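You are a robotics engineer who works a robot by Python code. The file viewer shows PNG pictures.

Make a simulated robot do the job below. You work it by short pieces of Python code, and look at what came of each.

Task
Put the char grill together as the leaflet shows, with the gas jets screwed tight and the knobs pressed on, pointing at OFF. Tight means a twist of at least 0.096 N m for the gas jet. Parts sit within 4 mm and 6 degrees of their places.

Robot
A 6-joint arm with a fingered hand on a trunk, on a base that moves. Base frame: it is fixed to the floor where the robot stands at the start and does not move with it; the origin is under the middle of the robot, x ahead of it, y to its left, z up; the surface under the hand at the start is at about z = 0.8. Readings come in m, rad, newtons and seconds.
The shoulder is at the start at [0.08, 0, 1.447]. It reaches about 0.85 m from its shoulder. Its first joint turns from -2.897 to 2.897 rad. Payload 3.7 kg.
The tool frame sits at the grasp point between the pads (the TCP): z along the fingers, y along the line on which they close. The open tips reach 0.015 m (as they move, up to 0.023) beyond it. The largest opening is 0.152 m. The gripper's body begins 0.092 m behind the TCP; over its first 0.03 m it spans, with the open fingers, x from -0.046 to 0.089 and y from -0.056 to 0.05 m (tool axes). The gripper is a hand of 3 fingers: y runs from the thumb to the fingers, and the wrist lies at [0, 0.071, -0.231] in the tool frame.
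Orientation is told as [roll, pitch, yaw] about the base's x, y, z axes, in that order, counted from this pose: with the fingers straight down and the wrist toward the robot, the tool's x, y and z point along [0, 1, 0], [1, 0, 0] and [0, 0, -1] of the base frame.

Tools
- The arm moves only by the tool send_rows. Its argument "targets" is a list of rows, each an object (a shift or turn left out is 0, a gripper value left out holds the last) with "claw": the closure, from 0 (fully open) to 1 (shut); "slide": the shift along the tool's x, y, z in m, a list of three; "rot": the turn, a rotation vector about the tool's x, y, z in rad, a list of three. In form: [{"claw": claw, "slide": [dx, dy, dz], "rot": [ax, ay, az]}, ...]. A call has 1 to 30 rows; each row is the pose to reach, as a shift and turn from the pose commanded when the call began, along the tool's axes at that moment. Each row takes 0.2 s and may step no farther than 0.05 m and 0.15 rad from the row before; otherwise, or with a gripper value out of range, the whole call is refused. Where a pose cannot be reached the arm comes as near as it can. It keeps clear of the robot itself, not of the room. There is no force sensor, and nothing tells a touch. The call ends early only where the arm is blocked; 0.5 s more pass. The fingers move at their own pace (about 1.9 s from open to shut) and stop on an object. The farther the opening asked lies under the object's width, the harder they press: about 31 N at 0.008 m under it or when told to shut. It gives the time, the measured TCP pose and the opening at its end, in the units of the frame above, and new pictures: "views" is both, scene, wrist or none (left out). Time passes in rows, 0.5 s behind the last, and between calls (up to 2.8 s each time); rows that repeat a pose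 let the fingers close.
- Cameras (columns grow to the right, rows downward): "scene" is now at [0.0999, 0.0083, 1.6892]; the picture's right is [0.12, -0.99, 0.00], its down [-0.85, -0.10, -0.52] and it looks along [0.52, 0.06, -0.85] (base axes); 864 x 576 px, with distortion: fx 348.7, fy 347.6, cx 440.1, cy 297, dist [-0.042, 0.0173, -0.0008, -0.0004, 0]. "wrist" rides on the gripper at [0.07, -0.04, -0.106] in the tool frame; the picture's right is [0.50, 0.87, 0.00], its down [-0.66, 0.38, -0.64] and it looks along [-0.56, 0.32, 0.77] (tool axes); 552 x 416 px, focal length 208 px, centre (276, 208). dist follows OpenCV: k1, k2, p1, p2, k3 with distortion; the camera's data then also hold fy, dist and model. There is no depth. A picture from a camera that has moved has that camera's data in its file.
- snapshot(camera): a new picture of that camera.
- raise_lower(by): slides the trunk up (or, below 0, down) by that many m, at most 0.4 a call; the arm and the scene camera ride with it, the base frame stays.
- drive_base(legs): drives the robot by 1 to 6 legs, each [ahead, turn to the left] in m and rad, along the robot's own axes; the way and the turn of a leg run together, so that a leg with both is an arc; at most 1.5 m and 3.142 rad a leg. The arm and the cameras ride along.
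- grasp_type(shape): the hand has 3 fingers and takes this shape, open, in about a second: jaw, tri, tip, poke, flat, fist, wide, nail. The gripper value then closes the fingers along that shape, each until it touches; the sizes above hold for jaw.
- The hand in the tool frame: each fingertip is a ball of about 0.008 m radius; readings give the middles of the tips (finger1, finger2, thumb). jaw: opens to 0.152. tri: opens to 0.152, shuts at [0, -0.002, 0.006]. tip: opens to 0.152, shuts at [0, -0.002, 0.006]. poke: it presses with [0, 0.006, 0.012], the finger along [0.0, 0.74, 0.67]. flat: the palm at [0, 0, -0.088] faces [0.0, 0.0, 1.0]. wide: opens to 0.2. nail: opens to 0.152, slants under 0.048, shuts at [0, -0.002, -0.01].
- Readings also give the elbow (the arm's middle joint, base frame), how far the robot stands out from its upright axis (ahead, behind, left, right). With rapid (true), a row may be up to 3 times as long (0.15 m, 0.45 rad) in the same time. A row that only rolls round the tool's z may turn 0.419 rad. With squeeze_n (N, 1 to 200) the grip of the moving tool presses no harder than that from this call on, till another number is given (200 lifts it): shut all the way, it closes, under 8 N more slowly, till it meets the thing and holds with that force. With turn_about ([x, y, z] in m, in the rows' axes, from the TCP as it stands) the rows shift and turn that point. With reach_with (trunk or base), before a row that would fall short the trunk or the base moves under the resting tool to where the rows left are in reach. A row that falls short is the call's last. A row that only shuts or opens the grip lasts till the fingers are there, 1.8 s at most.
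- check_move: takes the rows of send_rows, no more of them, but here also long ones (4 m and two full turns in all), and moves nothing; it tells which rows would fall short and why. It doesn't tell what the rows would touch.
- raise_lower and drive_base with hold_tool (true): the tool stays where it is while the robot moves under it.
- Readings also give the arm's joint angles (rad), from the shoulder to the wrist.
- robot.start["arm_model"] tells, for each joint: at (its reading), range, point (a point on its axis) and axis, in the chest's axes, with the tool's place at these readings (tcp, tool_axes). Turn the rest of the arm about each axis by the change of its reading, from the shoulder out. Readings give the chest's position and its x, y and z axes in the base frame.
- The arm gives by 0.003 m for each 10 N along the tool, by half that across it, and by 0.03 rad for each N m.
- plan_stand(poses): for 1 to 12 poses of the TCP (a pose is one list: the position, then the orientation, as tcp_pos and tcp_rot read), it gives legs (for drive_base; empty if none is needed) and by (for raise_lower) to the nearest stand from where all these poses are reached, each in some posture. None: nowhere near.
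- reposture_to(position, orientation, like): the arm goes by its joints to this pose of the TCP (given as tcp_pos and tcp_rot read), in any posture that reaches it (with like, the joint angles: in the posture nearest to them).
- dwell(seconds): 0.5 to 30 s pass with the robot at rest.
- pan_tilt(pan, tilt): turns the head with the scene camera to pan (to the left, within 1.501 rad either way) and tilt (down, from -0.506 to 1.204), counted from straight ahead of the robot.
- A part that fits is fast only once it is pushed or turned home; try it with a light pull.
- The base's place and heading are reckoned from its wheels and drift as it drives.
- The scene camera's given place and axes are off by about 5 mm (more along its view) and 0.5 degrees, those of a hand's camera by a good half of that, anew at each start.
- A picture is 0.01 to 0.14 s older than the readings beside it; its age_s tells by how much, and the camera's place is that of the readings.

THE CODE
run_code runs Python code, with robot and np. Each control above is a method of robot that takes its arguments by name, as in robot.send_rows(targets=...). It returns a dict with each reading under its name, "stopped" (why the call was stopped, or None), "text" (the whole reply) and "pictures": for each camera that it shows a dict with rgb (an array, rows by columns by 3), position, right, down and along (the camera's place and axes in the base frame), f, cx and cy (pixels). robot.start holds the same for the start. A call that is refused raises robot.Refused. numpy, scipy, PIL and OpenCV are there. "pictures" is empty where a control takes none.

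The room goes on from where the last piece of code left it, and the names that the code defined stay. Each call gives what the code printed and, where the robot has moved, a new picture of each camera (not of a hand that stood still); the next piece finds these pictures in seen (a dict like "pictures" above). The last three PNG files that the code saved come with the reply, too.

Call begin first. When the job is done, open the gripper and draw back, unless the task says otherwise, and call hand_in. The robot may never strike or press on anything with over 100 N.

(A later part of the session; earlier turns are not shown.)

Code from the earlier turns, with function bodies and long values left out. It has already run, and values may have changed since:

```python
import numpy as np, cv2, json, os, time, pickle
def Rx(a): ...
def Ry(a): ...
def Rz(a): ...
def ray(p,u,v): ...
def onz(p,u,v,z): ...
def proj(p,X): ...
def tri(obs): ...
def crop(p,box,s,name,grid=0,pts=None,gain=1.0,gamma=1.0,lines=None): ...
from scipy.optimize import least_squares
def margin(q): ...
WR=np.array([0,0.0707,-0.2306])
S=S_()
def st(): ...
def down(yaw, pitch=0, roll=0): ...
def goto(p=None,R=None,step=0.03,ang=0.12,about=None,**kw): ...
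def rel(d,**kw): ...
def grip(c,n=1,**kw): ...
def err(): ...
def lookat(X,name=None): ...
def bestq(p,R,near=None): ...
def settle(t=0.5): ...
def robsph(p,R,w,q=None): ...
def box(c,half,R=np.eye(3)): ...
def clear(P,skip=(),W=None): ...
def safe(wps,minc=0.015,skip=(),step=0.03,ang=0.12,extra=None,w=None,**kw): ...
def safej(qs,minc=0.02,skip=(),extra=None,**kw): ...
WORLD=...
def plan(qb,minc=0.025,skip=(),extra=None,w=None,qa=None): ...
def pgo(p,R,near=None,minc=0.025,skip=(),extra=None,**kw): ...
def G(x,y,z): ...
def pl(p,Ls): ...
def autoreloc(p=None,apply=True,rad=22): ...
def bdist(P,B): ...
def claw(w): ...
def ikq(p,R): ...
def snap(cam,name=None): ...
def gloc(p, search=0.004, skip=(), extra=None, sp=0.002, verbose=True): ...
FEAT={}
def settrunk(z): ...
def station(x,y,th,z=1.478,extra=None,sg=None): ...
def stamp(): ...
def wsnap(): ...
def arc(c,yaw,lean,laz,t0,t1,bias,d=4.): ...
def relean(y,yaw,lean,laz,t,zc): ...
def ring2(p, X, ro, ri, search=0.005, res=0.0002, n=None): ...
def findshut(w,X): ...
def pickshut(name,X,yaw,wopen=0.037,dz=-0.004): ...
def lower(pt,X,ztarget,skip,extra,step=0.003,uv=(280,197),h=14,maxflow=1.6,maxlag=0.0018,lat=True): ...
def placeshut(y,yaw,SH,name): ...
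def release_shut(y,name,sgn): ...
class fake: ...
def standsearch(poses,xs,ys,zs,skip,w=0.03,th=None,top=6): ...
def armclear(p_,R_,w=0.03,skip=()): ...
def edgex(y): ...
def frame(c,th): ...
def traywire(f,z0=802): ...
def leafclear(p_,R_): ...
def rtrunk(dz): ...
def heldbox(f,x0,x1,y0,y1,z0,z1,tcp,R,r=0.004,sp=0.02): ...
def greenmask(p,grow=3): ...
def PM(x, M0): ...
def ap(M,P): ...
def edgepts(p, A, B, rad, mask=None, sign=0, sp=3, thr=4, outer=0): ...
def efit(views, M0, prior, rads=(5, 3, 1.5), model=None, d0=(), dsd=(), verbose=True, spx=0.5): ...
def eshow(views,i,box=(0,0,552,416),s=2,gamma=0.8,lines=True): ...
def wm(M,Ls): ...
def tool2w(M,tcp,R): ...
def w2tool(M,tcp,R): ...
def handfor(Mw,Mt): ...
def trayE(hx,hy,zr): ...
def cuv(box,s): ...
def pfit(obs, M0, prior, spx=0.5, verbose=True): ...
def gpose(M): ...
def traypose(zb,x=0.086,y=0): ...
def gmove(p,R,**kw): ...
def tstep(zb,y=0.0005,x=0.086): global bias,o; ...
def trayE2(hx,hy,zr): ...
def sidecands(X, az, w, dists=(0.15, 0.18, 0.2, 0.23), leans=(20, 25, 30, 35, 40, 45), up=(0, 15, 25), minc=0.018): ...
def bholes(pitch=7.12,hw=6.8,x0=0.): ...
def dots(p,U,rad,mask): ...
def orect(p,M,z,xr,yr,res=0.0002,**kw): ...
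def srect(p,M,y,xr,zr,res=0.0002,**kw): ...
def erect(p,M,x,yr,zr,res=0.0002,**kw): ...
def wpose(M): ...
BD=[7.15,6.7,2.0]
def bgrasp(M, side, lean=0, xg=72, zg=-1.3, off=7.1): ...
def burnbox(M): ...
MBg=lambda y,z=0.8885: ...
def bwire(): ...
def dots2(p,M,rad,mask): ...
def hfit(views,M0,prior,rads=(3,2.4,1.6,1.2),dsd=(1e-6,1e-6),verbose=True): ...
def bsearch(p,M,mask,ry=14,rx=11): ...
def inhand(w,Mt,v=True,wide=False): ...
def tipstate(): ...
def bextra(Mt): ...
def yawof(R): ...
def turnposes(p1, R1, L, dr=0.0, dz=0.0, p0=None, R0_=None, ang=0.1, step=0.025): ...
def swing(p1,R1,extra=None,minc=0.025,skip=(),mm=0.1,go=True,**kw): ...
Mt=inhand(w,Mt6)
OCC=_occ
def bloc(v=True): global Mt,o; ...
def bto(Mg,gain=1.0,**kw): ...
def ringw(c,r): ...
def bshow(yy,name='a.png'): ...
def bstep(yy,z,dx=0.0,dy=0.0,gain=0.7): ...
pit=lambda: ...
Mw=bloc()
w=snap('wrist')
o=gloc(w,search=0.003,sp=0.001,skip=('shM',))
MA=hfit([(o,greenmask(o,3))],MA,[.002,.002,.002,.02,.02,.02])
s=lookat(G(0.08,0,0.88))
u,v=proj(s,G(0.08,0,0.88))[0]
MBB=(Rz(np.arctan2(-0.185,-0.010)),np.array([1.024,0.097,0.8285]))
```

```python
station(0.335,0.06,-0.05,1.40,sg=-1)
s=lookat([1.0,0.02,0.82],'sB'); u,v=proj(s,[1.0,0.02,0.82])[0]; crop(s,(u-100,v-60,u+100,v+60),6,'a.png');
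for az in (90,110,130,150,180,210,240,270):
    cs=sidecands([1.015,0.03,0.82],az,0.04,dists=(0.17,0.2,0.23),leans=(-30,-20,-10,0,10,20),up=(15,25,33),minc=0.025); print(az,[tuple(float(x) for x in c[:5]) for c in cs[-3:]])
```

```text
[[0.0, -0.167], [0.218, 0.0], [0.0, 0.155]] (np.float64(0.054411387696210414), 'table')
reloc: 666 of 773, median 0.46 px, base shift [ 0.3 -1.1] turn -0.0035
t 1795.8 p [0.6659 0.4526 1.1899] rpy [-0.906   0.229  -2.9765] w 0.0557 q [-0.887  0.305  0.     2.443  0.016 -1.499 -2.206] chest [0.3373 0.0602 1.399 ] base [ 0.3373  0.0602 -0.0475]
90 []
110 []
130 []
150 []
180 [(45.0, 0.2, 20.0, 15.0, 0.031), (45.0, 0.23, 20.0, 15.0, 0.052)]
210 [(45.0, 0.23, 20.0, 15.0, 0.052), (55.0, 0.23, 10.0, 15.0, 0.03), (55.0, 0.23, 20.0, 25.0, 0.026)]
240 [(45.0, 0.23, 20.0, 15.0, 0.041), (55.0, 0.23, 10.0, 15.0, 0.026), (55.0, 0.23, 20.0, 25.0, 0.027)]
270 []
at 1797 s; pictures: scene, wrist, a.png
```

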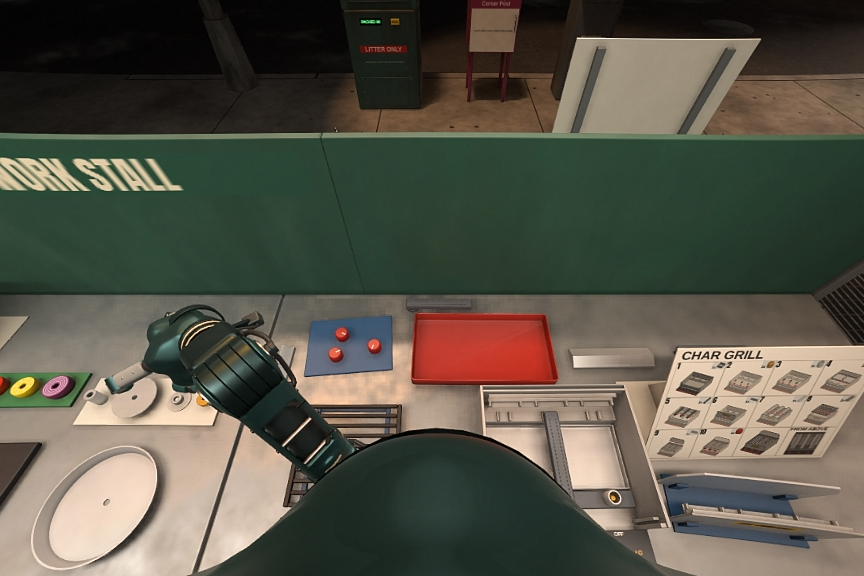

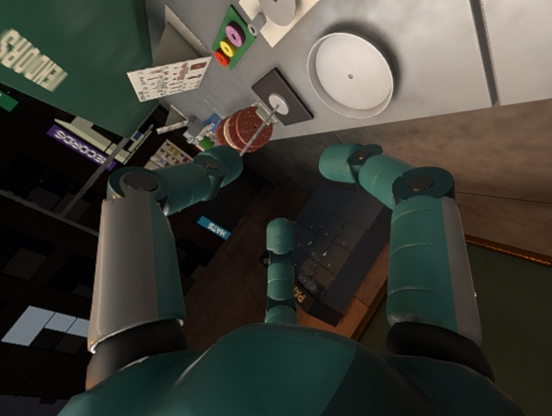

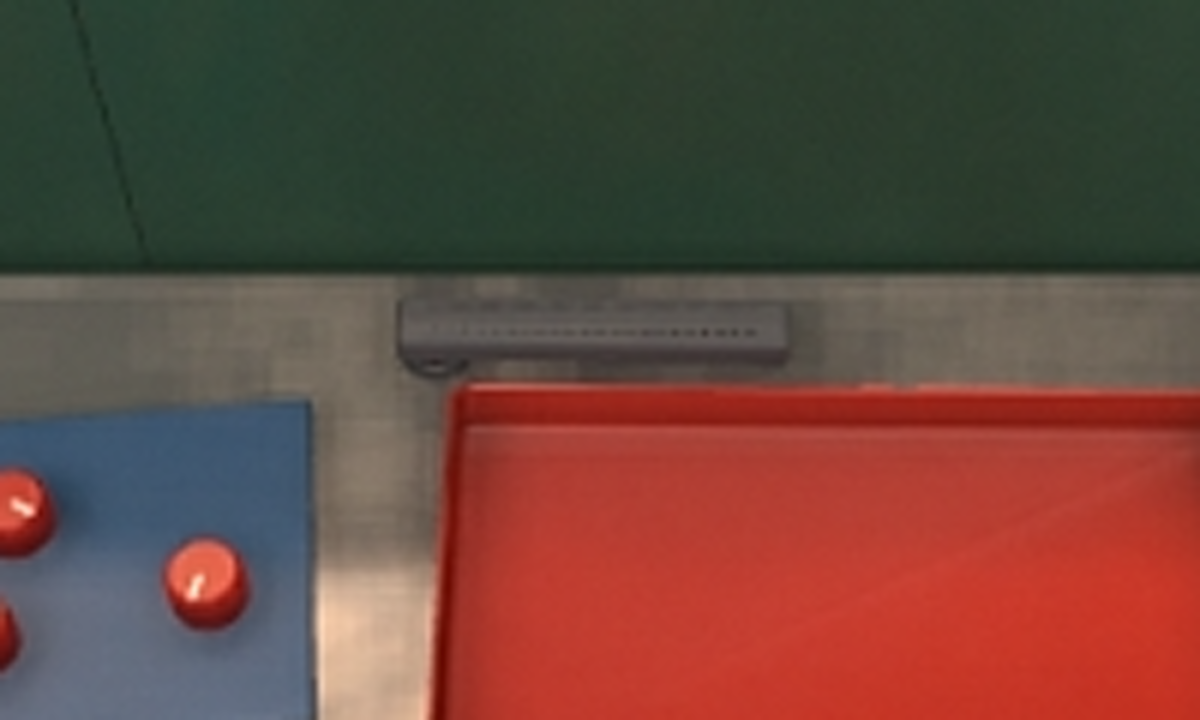

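```python
grip(claw(0.04),squeeze_n=200); WB=[]
for az,k in ((240,-1),(180,-2),(205,-2)):
    cs=sidecands([1.015,0.03,0.82],az,0.04,dists=(0.17,0.2,0.23),leans=(-30,-20,-10,0,10,20),up=(15,25,33),minc=0.025)
    cs=sorted(cs,key=lambda c:-c[0]+100*c[1]); c_=cs[0]; print(az,c_[:5])
    pgo(c_[5],c_[6],near=S.q,minc=0.02); settle(); WB.append(wsnap())
for w,n in zip(WB,'abc'): crop(w,(60,0,500,300),3,n+'.png',gamma=0.7)
```

```text
240 (np.float64(55.0), 0.23, 10, 15, np.float64(0.026))
180 (np.float64(45.0), 0.2, 20, 15, np.float64(0.031))
205 (np.float64(55.0), 0.23, 10, 15, np.float64(0.029))
at 1809 s; pictures: scene, wrist, a.png, b.png, c.png
```

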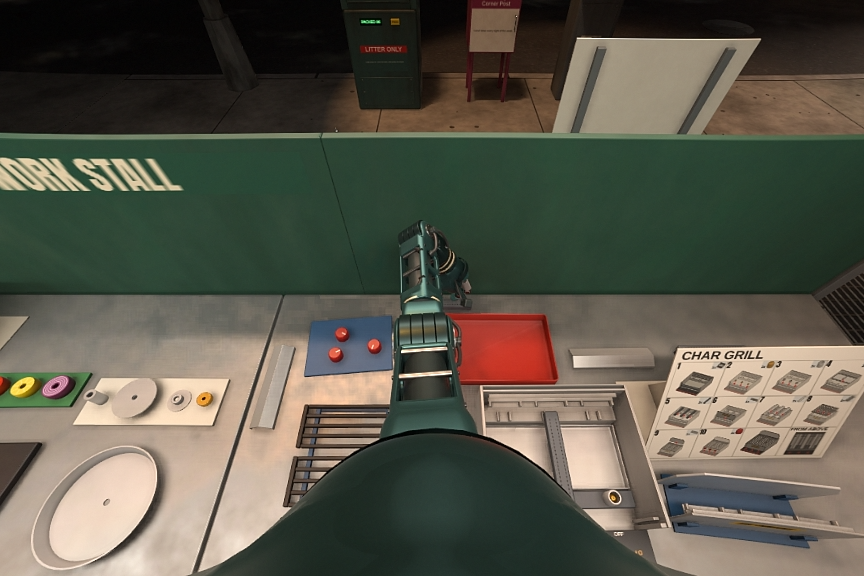

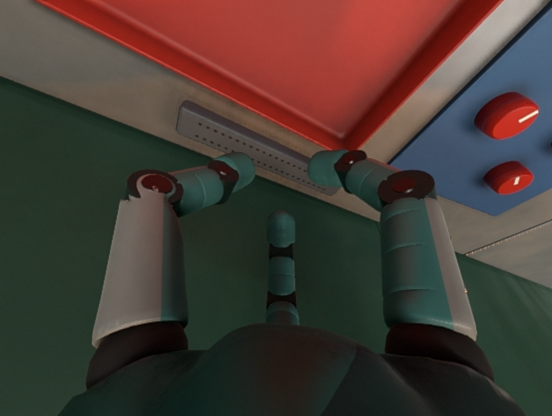

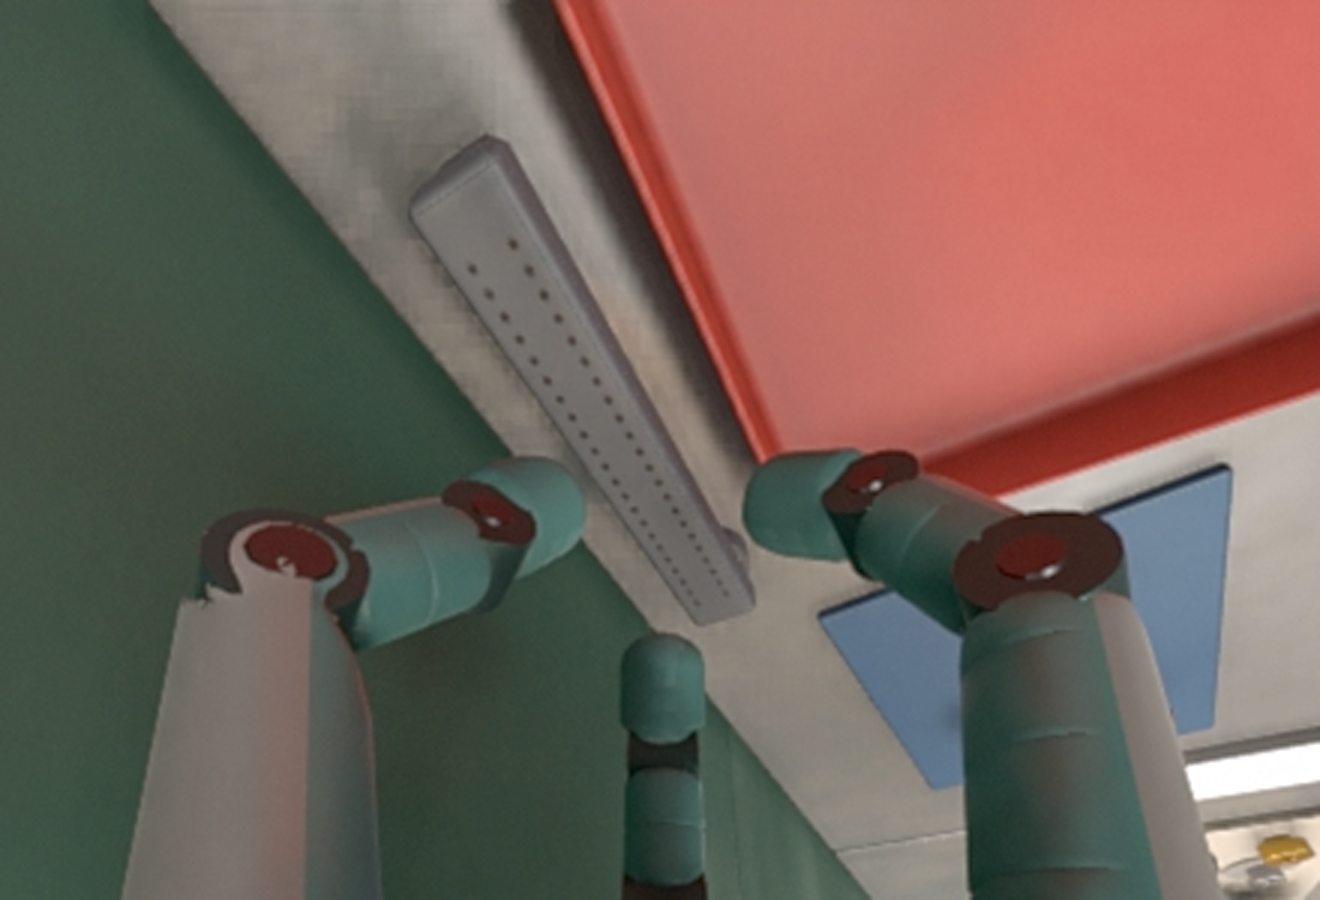

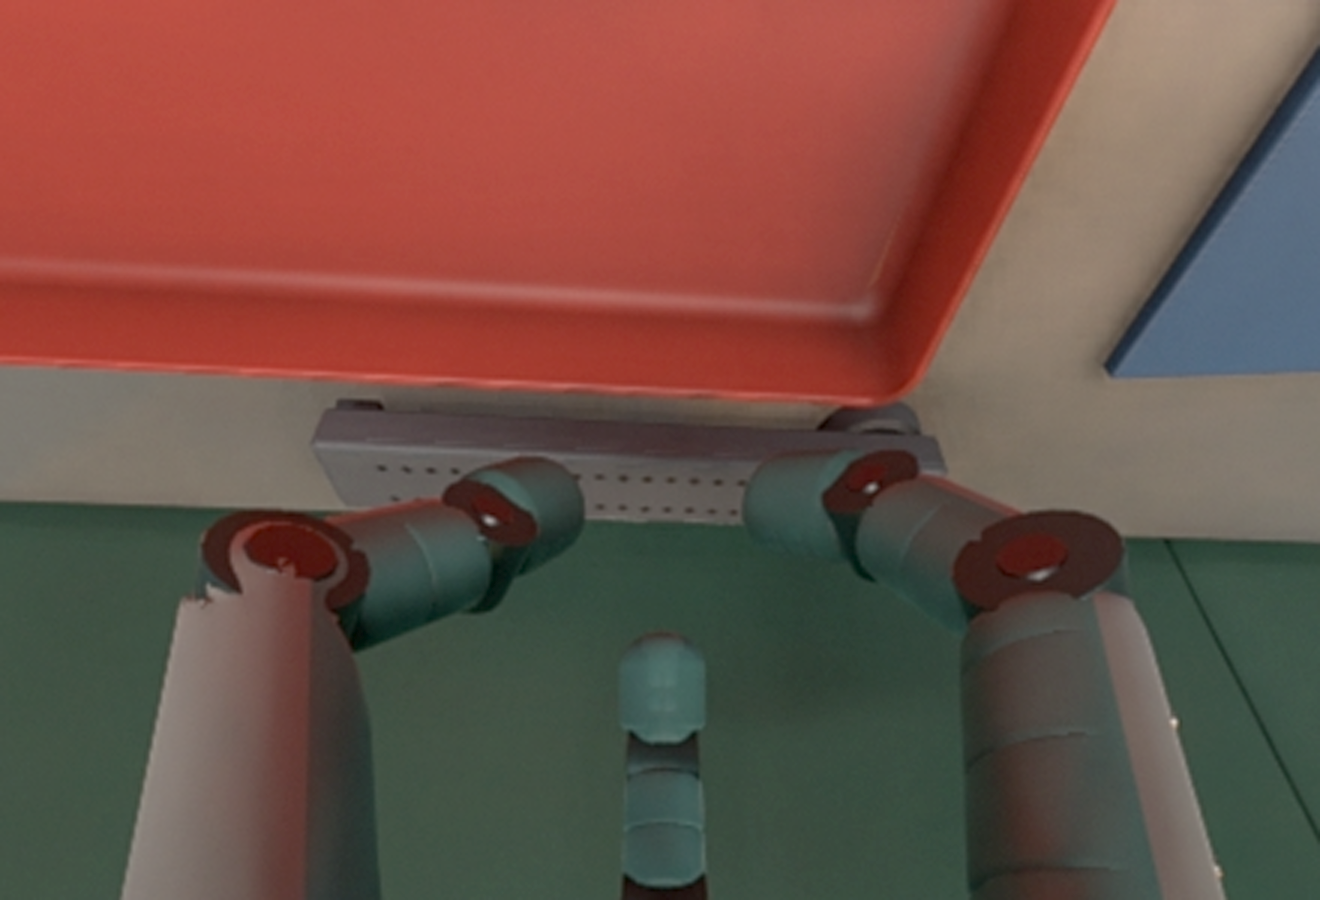

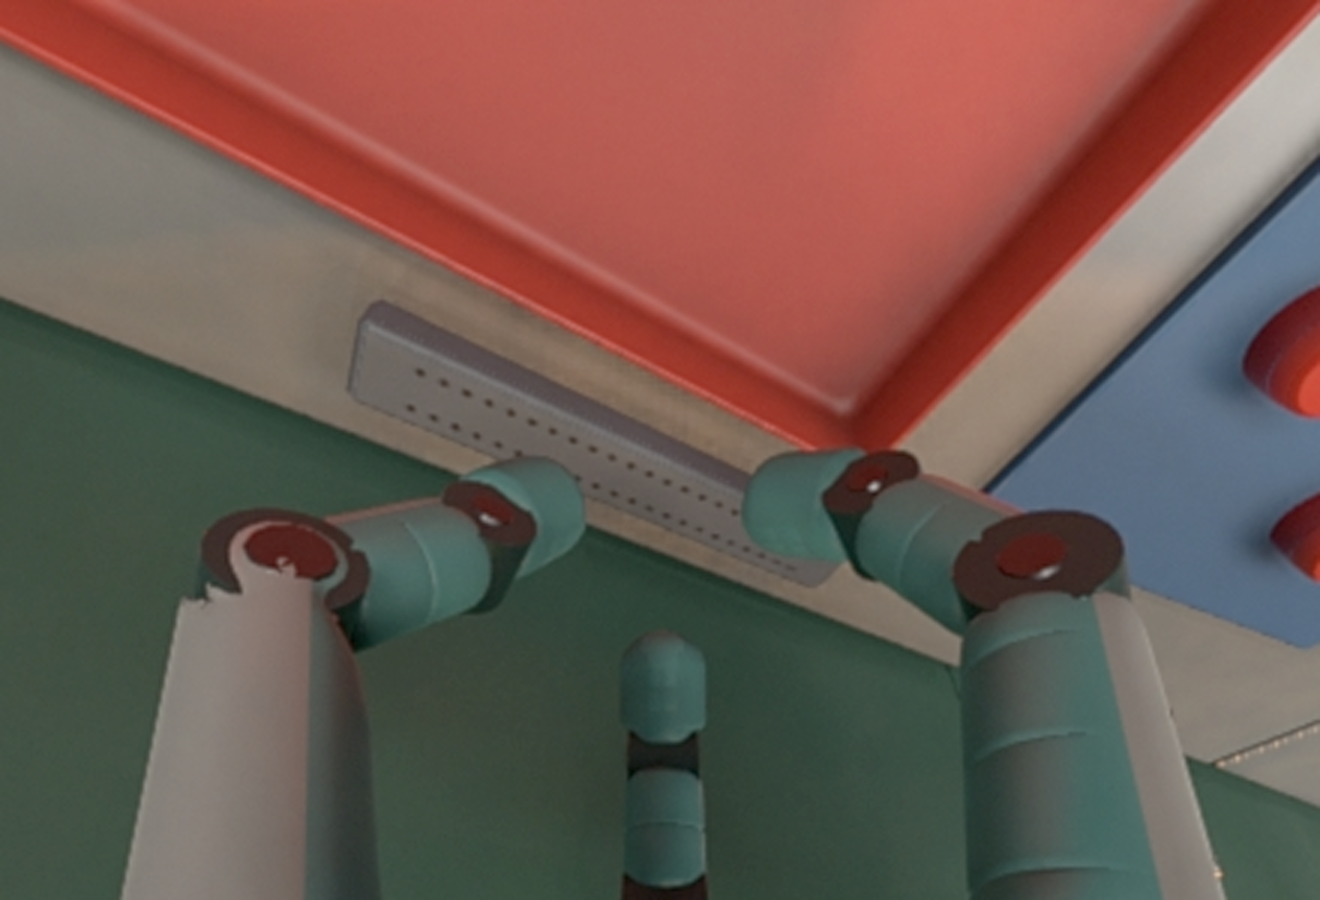

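```python
c=cuv((60,0),3); H=bholes(*BD)
M1=pfit([(WB[0],H[21],c(473,270)),(WB[0],H[43],c(514,244)),(WB[2],H[21],c(410,408)),(WB[2],H[43],c(420,372)),(WB[0],H[22],c(726,594)),(WB[0],H[0],c(697,604))],MBB,[.01,.01,.002,.01,.01,.05])
MBB=hfit([(w,greenmask(w,2)) for w in WB],M1,[.002,.002,.002,.01,.01,.01]); print(wpose(MBB))
def line3(obs,x0,z0,fixz=False):
    # a level line running about along y: x at y=0, slope, z
    def f(v):
        r=[]
        for p,uv in obs:
            A=np.array([v[0],0,z0 if fixz else v[2]]); B=A+[v[1],1,0]; n=np.cross(A-p['position'],B-p['position']); d=ray(p,*uv); d=d[1] if isinstance(d,tuple) else d
            r.append(n@d/np.linalg.norm(n)/np.linalg.norm(d)*208)
        return np.r_[r,(v[2]-z0)*0.01]
    s=least_squares(f,[x0,0.05,z0],x_scale=0.001); print(np.round(s.x,4),np.round(s.fun,1)); return s.x
rimL=line3([(WB[0],c(553,0)),(WB[0],c(757,460)),(WB[1],c(0,366)),(WB[1],c(820,404)),(WB[2],c(0,43)),(WB[2],c(808,448))],0.98,0.83)
wallL=line3([(WB[0],c(149,0)),(WB[0],c(500,440)),(WB[0],c(875,895)),(WB[1],c(0,500)),(WB[1],c(1319,540)),(WB[2],c(0,297)),(WB[2],c(950,665)),(WB[2],c(1319,806))],1.06,0.80)
print('tray corner',onz(WB[1],*c(925,378),rimL[2]),onz(WB[1],*c(1118,0),rimL[2]),'mat corner',onz(WB[1],*c(1110,378),0.806))
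print('seam on wall',tri([(WB[1],*c(1168,541)),(WB[2],*c(950,666))]))
```

```text
pfit d [2.5 4.9 0.3] [ 0.02 -0.07 -0.62] res [ 0.1 -0.4  0.  -0.   0.1  0.2 -0.   0.3  0.   0.1  0.  -0.1]
hfit [44, 21, 35] rms 0.16 d [ 0.2  0.1 -1.2] [ 0.04 -0.18  0.22] dims [7.15 6.7 ] sd [0.09 0.03 0.12] [0.08 0.31 0.05]
(array([1026.7,  102. ,  827.7]), array([  0.24,   0.08, -93.49]))
[0.9776 0.0586 0.8338] [-0.   0.7  0.   0.5 -0.1 -1.2  0. ]
[1.0689 0.0497 0.7984] [-0.4  0.6 -0.9 -0.2  0.  -0.1  0.5  0.1 -0. ]
tray corner [0.9748 0.0963 0.8338] [0.9085 0.0998 0.8338] mat corner [0.9972 0.1648 0.806 ]
seam on wall (array([1.0798, 0.2418, 0.8021]), [array([-0.13, -0.07]), array([0.07, 0.07])])
at 1809 s; pictures: none, as the robot has not moved
```

```python
WORLD['wall']=box([1.0689+0.0497*0.2+0.025,0.2,0.9],[0.025,1.5,0.41],Rz(-0.0497))
print('wall at y=-0.65',1.0689-0.0497*0.65)
WORLD['red']=box([0.9776-0.0586*0.09-0.104,-0.087,0.817],[0.104,0.187,0.017],Rz(-0.0586))
WORLD['burnB']=burnbox(MBB)
MBB=(Rz(np.radians(-93.49)),MBB[1])
def bgrasp2(M,side,k,lean,xg=72,zc=-7.3,off=7.1,pitch=0):
    # k: which third of a turn (0: the thumb is the single finger)
    B=M[0]@Rx(-np.radians(lean))@Ry(np.radians(pitch)); R=B@down(90*side+120*k); c=ap(M,(xg,0,zc))[0]
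    return c+B@np.array([0,side*off/1000,0.006]),R
res=[]
for side_ in (1,-1):
  for k in (0,1,2):
    for lean in (-10,-13,-16,-19,-22):
      for pitch in (-10,0,10):
        for ww in (0.046,):
          p_,R_=bgrasp2(MBB,side_,k,lean,zc=-6,pitch=pitch); P=robsph(p_,R_,ww); P=np.r_[P,[[*(p_+R_@WR),0.055]]]
          d=[bdist(P,WORLD[kk]).min() for kk in ('wall','red')]; res.append((round(min(d),4),side_,k,lean,pitch,np.round(d,4)))
for r in sorted(res,key=lambda a:-a[0])[:10]: print(r)
```

```text
wall at y=-0.65 1.036595
(np.float64(-0.0018), -1, 0, -16, 0, array([ 0.0004, -0.0018]))
(np.float64(-0.0018), -1, 1, -16, 0, array([ 0.0004, -0.0018]))
(np.float64(-0.0018), -1, 2, -16, 0, array([ 0.0004, -0.0018]))
(np.float64(-0.0027), -1, 0, -13, 0, array([-0.0027, -0.0001]))
(np.float64(-0.0027), -1, 1, -13, 0, array([-0.0027, -0.0001]))
(np.float64(-0.0027), -1, 2, -13, 0, array([-0.0027, -0.0001]))
(np.float64(-0.0028), -1, 0, -13, 10, array([-0.0028, -0.0022]))
(np.float64(-0.0028), -1, 1, -13, 10, array([-0.0028, -0.0022]))
(np.float64(-0.0028), -1, 2, -13, 10, array([-0.0028, -0.0022]))
(np.float64(-0.003), -1, 0, -13, -10, array([-0.003, -0.002]))
at 1809 s; pictures: none, as the robot has not moved
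```

```python
def pushpose(M,xb,lean=-15,k=0,zc=-8,yb=0):
    B=M[0]@Rx(-np.radians(lean)); R=B@down(180+120*k); return ap(M,(xb,yb,zc))[0]+B@[0,0,0.006],R
for lean in (-12,-15,-18,-22):
  for k in (0,2):
    for z in (1.40,1.36,1.32):
      with fake(*S.base,z):
        out=[]
        for xb in (200,120,50):
            p_,R_=pushpose(MBB,xb,lean,k); q,m=ikq(p_,R_); P=robsph(p_,R_,0.0,q); P=np.r_[P,[[*(p_+R_@WR),0.055]]]
            out.append((round(float(m),2),round(float(q[3]),2)))
        print(lean,k,round(np.degrees(yawof(R_))),z,out,[round(float(bdist(P,WORLD[kk]).min()),4) for kk in ('wall','red','table')],clear(P,('wall','red','table','burnB')))
```

```text
-12 0 87 1.4 [(-1.0, -0.1), (-1.0, -0.1), (-1.0, -0.1)] [0.0091, 0.0047, 0.0096] (np.float64(0.08969553900207365), 'mat')
-12 0 87 1.36 [(-1.0, -0.1), (-1.0, -0.1), (-1.0, -0.1)] [0.0091, 0.0047, 0.0096] (np.float64(0.08969553900207365), 'mat')
-12 0 87 1.32 [(-1.0, -0.1), (-1.0, -0.1), (-1.0, -0.1)] [0.0091, 0.0047, 0.0096] (np.float64(0.08969553900207365), 'mat')
-12 2 -34 1.4 [(-1.0, -0.1), (-1.0, -0.1), (-1.0, -0.1)] [-0.0176, 0.0047, 0.0096] (np.float64(0.08969553900207368), 'mat')
-12 2 -34 1.36 [(-1.0, -0.1), (-1.0, -0.1), (-1.0, -0.1)] [-0.0176, 0.0047, 0.0096] (np.float64(0.08969553900207368), 'mat')
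-12 2 -34 1.32 [(-1.0, -0.01), (-1.0, -0.01), (-1.0, -0.05)] [-0.0176, 0.0047, 0.0096] (np.float64(0.08969553900207368), 'mat')
-15 0 87 1.4 [(-1.0, -0.1), (-1.0, -0.1), (-1.0, -0.1)] [0.0118, 0.0028, 0.0093] (np.float64(0.08828111550059337), 'mat')
-15 0 87 1.36 [(-1.0, -0.1), (-1.0, -0.1), (-1.0, -0.1)] [0.0118, 0.0028, 0.0093] (np.float64(0.08828111550059337), 'mat')
-15 0 87 1.32 [(-1.0, 0.36), (-1.0, 0.21), (-1.0, 0.62)] [0.0118, 0.0028, 0.0093] (np.float64(0.08828111550059337), 'mat')
-15 2 -34 1.4 [(-1.0, -0.1), (-1.0, -0.1), (-1.0, -0.1)] [-0.0048, 0.0028, 0.0093] (np.float64(0.0882811155005934), 'mat')
-15 2 -34 1.36 [(-1.0, -0.1), (-1.0, -0.1), (-1.0, -0.1)] [-0.0048, 0.0028, 0.0093] (np.float64(0.0882811155005934), 'mat')
-15 2 -34 1.32 [(-1.0, -0.03), (-1.0, -0.03), (-1.0, -0.07)] [-0.0048, 0.0028, 0.0093] (np.float64(0.0882811155005934), 'mat')
-18 0 87 1.4 [(-1.0, -0.1), (-1.0, -0.1), (-1.0, -0.1)] [0.0146, 0.0004, 0.0089] (np.float64(0.08687994760568724), 'mat')
-18 0 87 1.36 [(-1.0, -0.1), (-1.0, -0.1), (-1.0, -0.1)] [0.0146, 0.0004, 0.0089] (np.float64(0.08687994760568724), 'mat')
-18 0 87 1.32 [(0.47, 0.51), (0.49, 0.53), (-1.0, 0.21)] [0.0146, 0.0004, 0.0089] (np.float64(0.08687994760568724), 'mat')
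-18 2 -35 1.4 [(-1.0, -0.1), (-1.0, -0.1), (-1.0, -0.1)] [0.008, 0.0004, 0.0089] (np.float64(0.08687994760568726), 'mat')
-18 2 -35 1.36 [(-1.0, -0.1), (-1.0, -0.1), (-1.0, -0.1)] [0.008, 0.0004, 0.0089] (np.float64(0.08687994760568726), 'mat')
-18 2 -35 1.32 [(-1.0, -0.05), (-1.0, -0.05), (-1.0, -0.09)] [0.008, 0.0004, 0.0089] (np.float64(0.08687994760568726), 'mat')
-22 0 87 1.4 [(-1.0, -0.1), (-1.0, -0.1), (-1.0, -0.1)] [0.0185, -0.0027, 0.0084] (np.float64(0.08505234437602341), 'mat')
-22 0 87 1.36 [(-1.0, 0.11), (-1.0, 0.3), (-1.0, 0.62)] [0.0185, -0.0027, 0.0084] (np.float64(0.08505234437602341), 'mat')
-22 0 87 1.32 [(0.67, 0.71), (0.69, 0.72), (0.56, 0.59)] [0.0185, -0.0027, 0.0084] (np.float64(0.08505234437602341), 'mat')
-22 2 -35 1.4 [(-1.0, -0.1), (-1.0, -0.1), (-1.0, -0.1)] [0.0185, -0.0027, 0.0084] (np.float64(0.08505234437602344), 'mat')
-22 2 -35 1.36 [(-1.0, -0.1), (-1.0, -0.1), (-1.0, -0.1)] [0.0185, -0.0027, 0.0084] (np.float64(0.08505234437602344), 'mat')
-22 2 -35 1.32 [(-1.0, -0.08), (-1.0, -0.08), (-1.0, -0.1)] [0.0185, -0.0027, 0.0084] (np.float64(0.08505234437602344), 'mat')
at 1809 s; pictures: none, as the robot has not moved
```

```python
MB2=(MBB[0],ap(MBB,(-125,0,0))[0])
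for z in (1.29,1.27,1.25,1.22):
  with fake(*S.base,z):
    out=[]
    for xb in (200,120,50):
        for h in (0,0.05):
            p_,R_=pushpose(MBB,xb,-12,0,yb=1); q,m=ikq(p_+[0,0,h],R_); P=robsph(p_+[0,0,h],R_,0.0,q)
            out.append((round(float(m),2),round(float(clear(P,('wall','red','table','burnB'))[0]),3)))
    print(z,out)
    for side_,k,lean in ((1,1,-13),(1,2,-13),(-1,0,-20),(-1,1,-20),(-1,2,-20)):
        p_,R_=bgrasp2(MB2,side_,k,lean,off=9); q,m=ikq(p_,R_); P=robsph(p_,R_,0.05,q); P=np.r_[P,[[*(p_+R_@WR),0.055]]]
        print('     ',side_,k,round(np.degrees(yawof(R_))),round(m,2),[round(float(bdist(P,WORLD[kk]).min()),4) for kk in ('wall','red','table','mat')],clear(P,('wall','red','table','burnB','mat')))
```

```text
1.29 [(-1.0, 0.139), (0.59, 0.114), (0.15, 0.154), (0.5, 0.135), (-1.0, 0.09), (0.47, 0.117)]
      1 1 116 -1 [0.0081, 0.0551, 0.0064, 0.0055] (np.float64(0.06604849601709427), 'K3')
      1 2 -123 0.74 [-0.0358, 0.0551, 0.0064, 0.0055] (np.float64(0.06604849601709432), 'K3')
      -1 0 177 0.31 [0.0041, 0.0098, 0.0031, 0.0019] (np.float64(0.0631441104996591), 'K3')
      -1 1 -65 0.41 [0.0041, 0.0098, 0.0031, 0.0019] (np.float64(0.0631441104996591), 'K3')
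      -1 2 58 -1 [0.0041, 0.0098, 0.0031, 0.0019] (np.float64(0.05297358365376845), 'K3')
1.27 [(0.49, 0.1), (0.53, 0.097), (0.51, 0.122), (0.44, 0.121), (-1.0, 0.09), (0.4, 0.117)]
      1 1 116 0.32 [0.0081, 0.0551, 0.0064, 0.0055] (np.float64(0.06604849601709427), 'K3')
      1 2 -123 0.83 [-0.0358, 0.0551, 0.0064, 0.0055] (np.float64(0.06604849601709432), 'K3')
      -1 0 177 0.27 [0.0041, 0.0098, 0.0031, 0.0019] (np.float64(0.0631441104996591), 'K3')
      -1 1 -65 0.49 [0.0041, 0.0098, 0.0031, 0.0019] (np.float64(0.0631441104996591), 'K3')
      -1 2 58 -1 [0.0041, 0.0098, 0.0031, 0.0019] (np.float64(0.05297358365376845), 'K3')
1.25 [(0.62, 0.078), (0.48, 0.084), (0.53, 0.105), (0.38, 0.11), (0.48, 0.09), (0.34, 0.117)]
      1 1 116 0.53 [0.0081, 0.0551, 0.0064, 0.0055] (np.float64(0.06604849601709427), 'K3')
      1 2 -123 0.89 [-0.0358, 0.0551, 0.0064, 0.0055] (np.float64(0.06604849601709432), 'K3')
      -1 0 177 0.24 [0.0041, 0.0098, 0.0031, 0.0019] (np.float64(0.0631441104996591), 'K3')
      -1 1 -65 0.41 [0.0041, 0.0098, 0.0031, 0.0019] (np.float64(0.0631441104996591), 'K3')
      -1 2 58 -1 [0.0041, 0.0098, 0.0031, 0.0019] (np.float64(0.05297358365376845), 'K3')
1.22 [(0.53, 0.054), (0.41, 0.067), (0.44, 0.087), (0.32, 0.096), (0.4, 0.09), (0.27, 0.117)]
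      1 1 116 0.62 [0.0081, 0.0551, 0.0064, 0.0055] (np.float64(0.06604849601709427), 'K3')
      1 2 -123 0.8 [-0.0358, 0.0551, 0.0064, 0.0055] (np.float64(0.06604849601709432), 'K3')
      -1 0 177 0.2 [0.0041, 0.0098, 0.0031, 0.0019] (np.float64(0.04870382902188919), 'grates')
      -1 1 -65 0.32 [0.0041, 0.0098, 0.0031, 0.0019] (np.float64(0.0631441104996591), 'K3')
      -1 2 58 0.18 [0.0041, 0.0098, 0.0031, 0.0019] (np.float64(0.05297358365376845), 'K3')
at 1809 s; pictures: none, as the robot has not moved
```

```python
def hoverat(p_,R_,z):
    # reach the pose after the trunk has gone to z
    dz=z-S.chest[2]
    with fake(*S.base,z): q=ikq(np.array(p_),R_)[0]
    safej(plan(q,minc=0.03),minc=0.015); 
    c=min(clear(robsph(S.p,S.R,S.w,S.q)+[0,0,dz*t,0])[0] for t in np.linspace(0,1,6)); print('trunk clearance',c)
    if c<0.015: raise RuntimeError('trunk move too near')
    settrunk(z)
p_,R_=pushpose(MBB,200,-12,0,yb=1)
hoverat(p_+[-0.03,0,0.11],R_,1.25); autoreloc(lookat([0.8,0.25,0.8])); grip(claw(0.002),squeeze_n=5); print(*tipstate())
safe([(p_+[-0.005,0,0.05],R_)],minc=0.008,step=0.015); settle(); w=wsnap(); st()
M=hfit([(w,greenmask(w,2))],bsearch(w,MBB,greenmask(w,2),8,3),[.002,.002,.0007,.003,.003,.01]); print(wpose(M),wpose(MBB))
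rl=lambda L:np.array([[L[0]+L[1]*y,y,L[2]] for y in np.linspace(-0.2,0.3,21)])
crop(w,(0,0,552,416),2.5,'a.png',gamma=0.7,lines=pl(w,wm(M,bwire())+[rl(rimL),rl(wallL)]));
```

```text
trunk clearance 0.02730174995267516
reloc: 332 of 472, median 0.47 px, base shift [0.1 0.2] turn 0.0008
w 0.0 r [7.3 7.5 7.4] [6.9 7.6 7.2]
t 1819.3 p [ 1.0095 -0.0973  0.8745] rpy [-0.209   0.      1.5113] w 0.0 q [ 0.098  0.916  0.     0.89  -0.679 -1.538 -1.651] chest [0.337  0.0603 1.2529] base [ 0.337   0.0603 -0.0467]
hfit [26] rms 0.18 d [ 0.3 -0.8  0.9] [ 0.19 -0.   -0.07] dims [7.15 6.7 ] sd [0.21 0.46 0.27] [0.13 0.16 0.1 ]
(array([1026.3,  103.7,  828.6]), array([ -0.01,   0.19, -93.56])) (array([1026.7,  102. ,  827.7]), array([  0.  ,   0.  , -93.49]))
at 1819 s; pictures: scene, wrist, a.png
```

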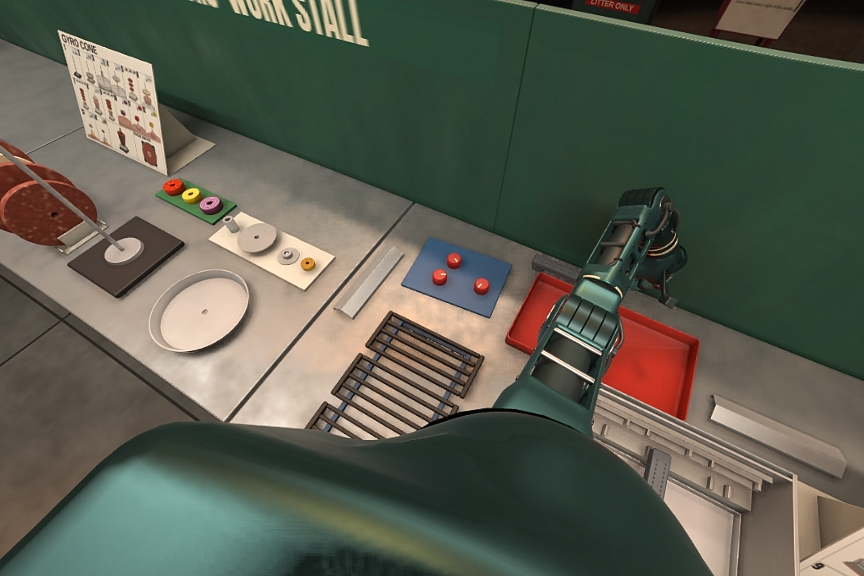

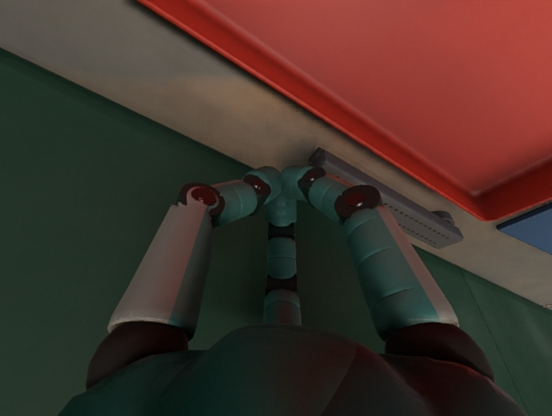

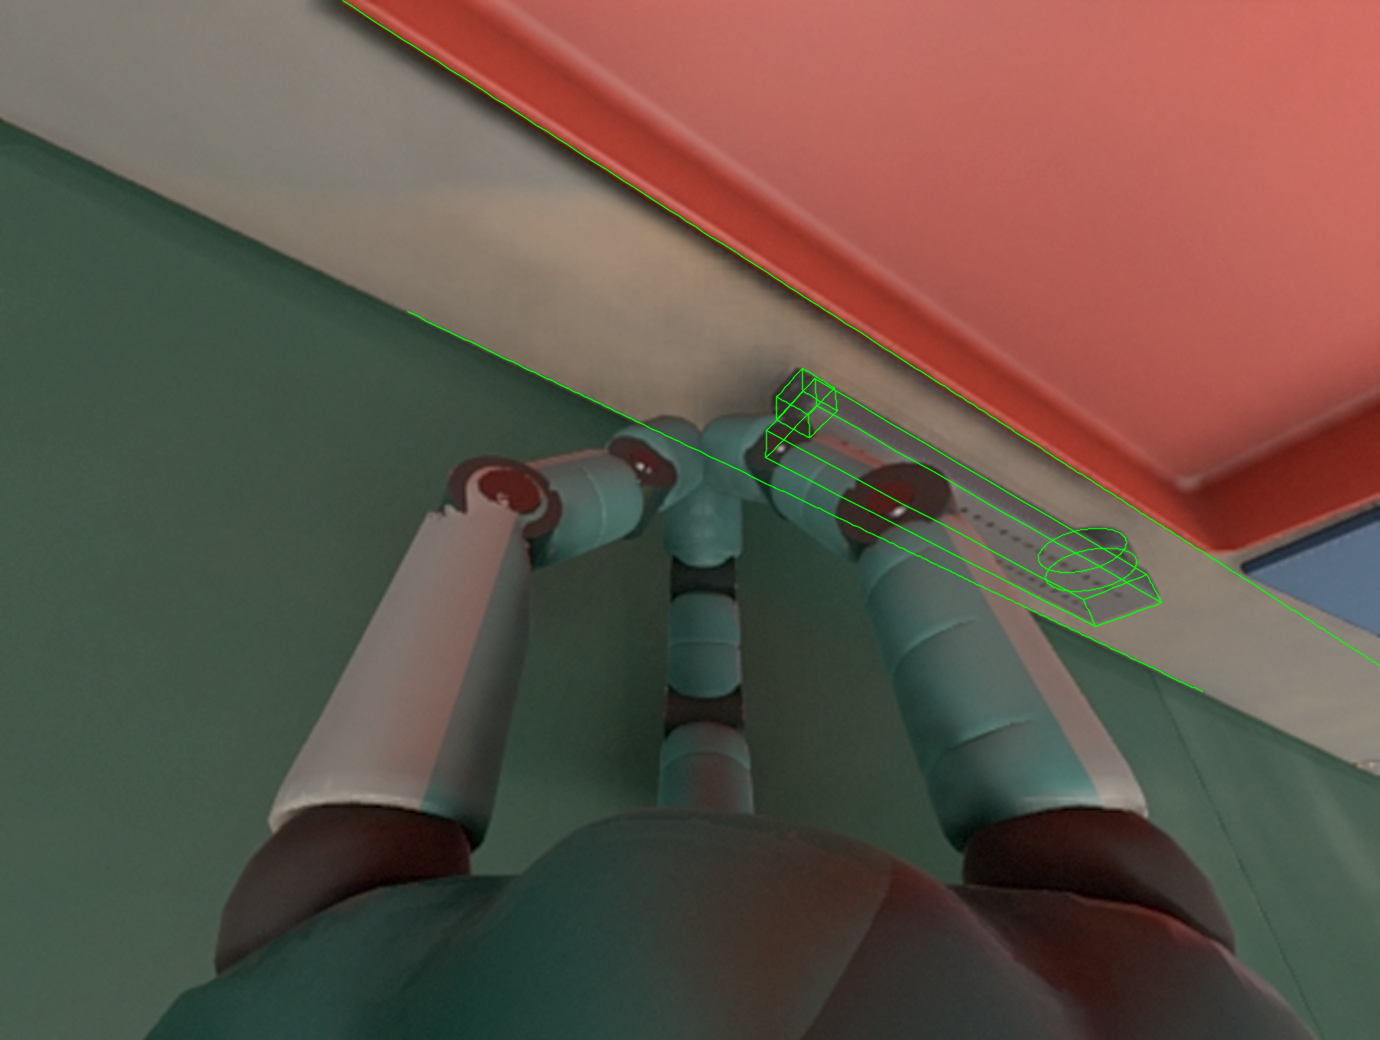

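```python
MBB=(Rz(np.radians(-93.53)),np.array([1.0265,0.103,0.8283]))
def pushpose(M,xb,lean=-12,pitch=14,zc=-7,yb=0,yaw=0):
    B=M[0]@Rz(np.radians(yaw))@Rx(-np.radians(lean))@Ry(np.radians(pitch)); R=B@down(180); return ap(M,(xb,yb,zc))[0]+B@[0,0,0.006],R
for xb in (195,120,55):
    p_,R_=pushpose(MBB,xb,yb=0.5); q,m=ikq(p_,R_); P=robsph(p_,R_,0.0,q); P=np.r_[P,[[*(p_+R_@WR),0.055]]]
    print(round(m,2),[round(float(bdist(P,WORLD[kk]).min()),4) for kk in ('wall','red','table')],clear(P,('wall','red','table','burnB')))
p_,R_=pushpose(MBB,195,yb=0.5)
safe([(p_+[0,0,0.04],R_)],minc=0.004,step=0.015,ang=0.06); settle(); w=wsnap(); bias=S.pc-w['tcp']; print(bias)
safe([(p_+bias*0.7,R_)],minc=0.002,step=0.008); settle(); print(err())
Mc=MBB
def trackB(guess):
    global w
    w=wsnap(); m=greenmask(w,2); M=hfit([(w,m)],bsearch(w,guess,m,6,3),[.003,.003,.0005,.003,.003,.03],verbose=False)
    print(hfit.n,round(hfit.rms,2),wpose(M),'in start frame',np.round(MBB[0].T@(M[1]-MBB[1])*1000,1),np.round(MBB[0].T@(ap(M,(170,0,0))[0]-MBB[1])*1000,1),'hand',np.round(MBB[0].T@(w['tcp']+w['R']@[0,0,0.006]-MBB[1])*1000,1)); return M
Mc=trackB(Mc)
p_,R_=pushpose(MBB,177,yb=0.5); goto(p_+bias*0.7,R_,step=0.004); Mc=trackB((Mc[0],ap(Mc,(-4,0,0))[0]))
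crop(w,(200,100,520,300),4,'a.png',gamma=0.6,lines=pl(w,wm(Mc,bwire())+[rl(rimL),rl(wallL)]));
```

```text
0.6 [0.0115, 0.0072, 0.0108] (np.float64(0.07602552732370015), 'gL')
0.56 [0.0106, 0.0074, 0.0108] (np.float64(0.08083179064756725), 'gL')
0.51 [0.0099, 0.0075, 0.0108] (np.float64(0.10441929605981057), 'mat')
[-0.0001 -0.0002 -0.0005]
(array([ 0.418 , -0.4186,  0.4451]), array([-0.1091, -0.0181,  0.0714]))
17 0.22 (array([1027.7,  103.3,  828.3]), array([  0.01,  -0.01, -93.65])) in start frame [-0.3  1.2  0. ] [169.7   0.8   0.1] hand [195.1   1.4  -6.6]
17 0.27 (array([1028.2,  111.7,  828. ]), array([ -0.  ,   0.05, -93.33])) in start frame [-8.7  1.2 -0.3] [161.3   1.8  -0.4] hand [176.8   1.6  -7.7]
at 1825 s; pictures: scene, wrist, a.png
```

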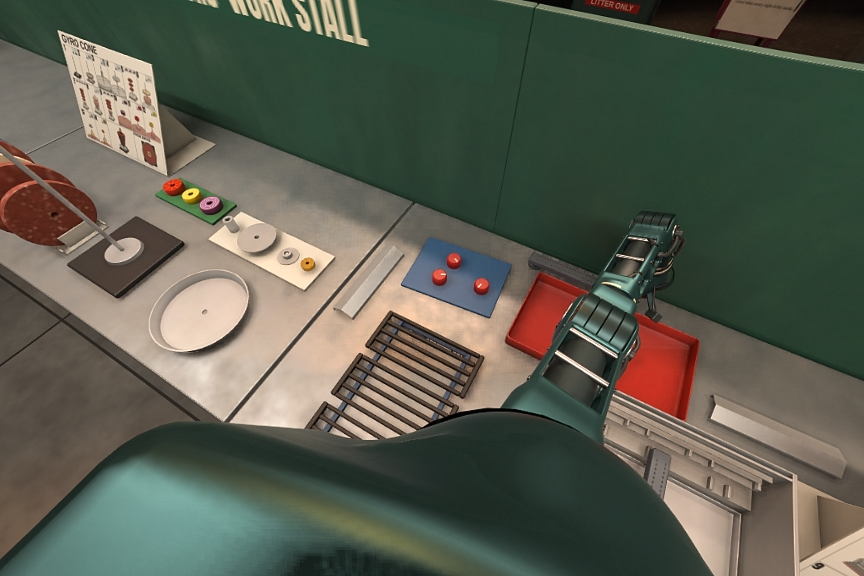

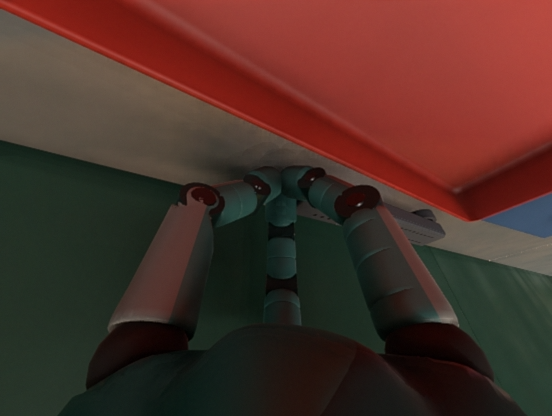

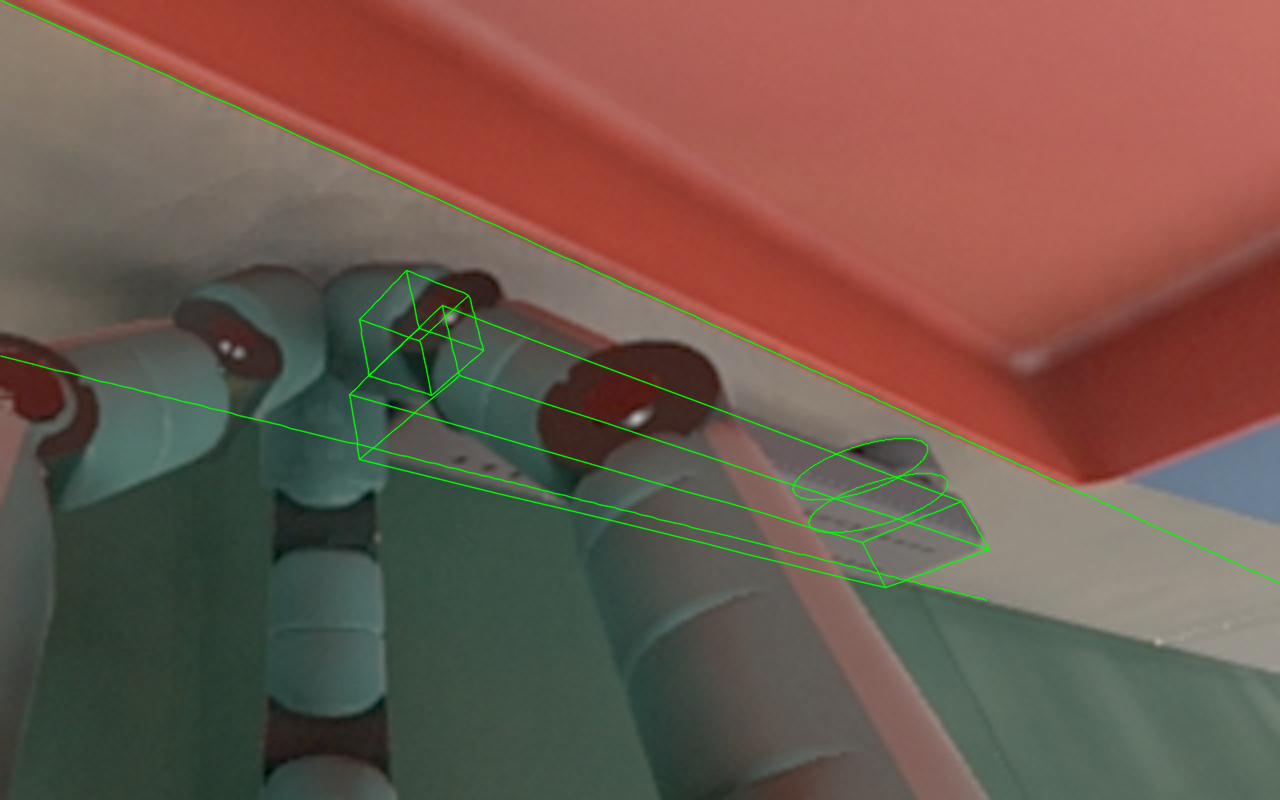

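```python
xb=177
while xb>86:
    d=min(15,xb-85); xb-=d
    p_,R_=pushpose(MBB,xb,yb=-0.5); goto(p_+bias*0.7,R_,step=0.004); Mc=trackB((Mc[0],ap(Mc,(-d,0,0))[0]))
    yo=(MBB[0].T@(Mc[1]-MBB[1]))[1]
    if yo>0.006 or yo<-0.009 or hfit.rms>0.4: break
crop(w,(200,100,520,300),4,'a.png',gamma=0.6,lines=pl(w,wm(Mc,bwire())+[rl(rimL),rl(wallL)]));
```

```text
14 0.2 (array([1029.8,  127.4,  828. ]), array([  0.01,   0.1 , -93.77])) in start frame [-24.6   1.8  -0.3] [145.4   1.   -0.6] hand [161.3   0.2  -7.5]
14 0.2 (array([1031.5,  142.4,  828.1]), array([  0.03,   0.07, -94.18])) in start frame [-39.6   2.6  -0.2] [130.4   0.6  -0.4] hand [145.8   0.   -7.4]
15 0.26 (array([1031.9,  157. ,  828.2]), array([  0.02,  -0.02, -94.12])) in start frame [-54.2   2.1  -0.1] [115.8   0.3  -0. ] hand [131.1  -0.6  -7.7]
15 0.3 (array([1033.8,  171.7,  828.7]), array([  0.01,   0.12, -93.96])) in start frame [-69.    3.    0.4] [101.    1.7   0.1] hand [116.6   0.   -7.2]
16 0.29 (array([1033.3,  187.8,  828.4]), array([  0.02,  -0.02, -93.58])) in start frame [-85.    1.6   0.1] [85.   1.4  0.2] hand [100.1  -0.3  -8.1]
16 0.24 (array([1033.6,  202.4,  828.2]), array([ -0.02,   0.1 , -93.22])) in start frame [-99.7   1.   -0.1] [70.3  1.9 -0.4] hand [86.3 -1.4 -7.5]
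15 0.16 (array([1033.9,  202.7,  828.3]), array([  0.02,   0.04, -93.5 ])) in start frame [-100.     1.2    0. ] [70.   1.3 -0.1] hand [84.9 -0.3 -8. ]
at 1832 s; pictures: scene, wrist, a.png
```

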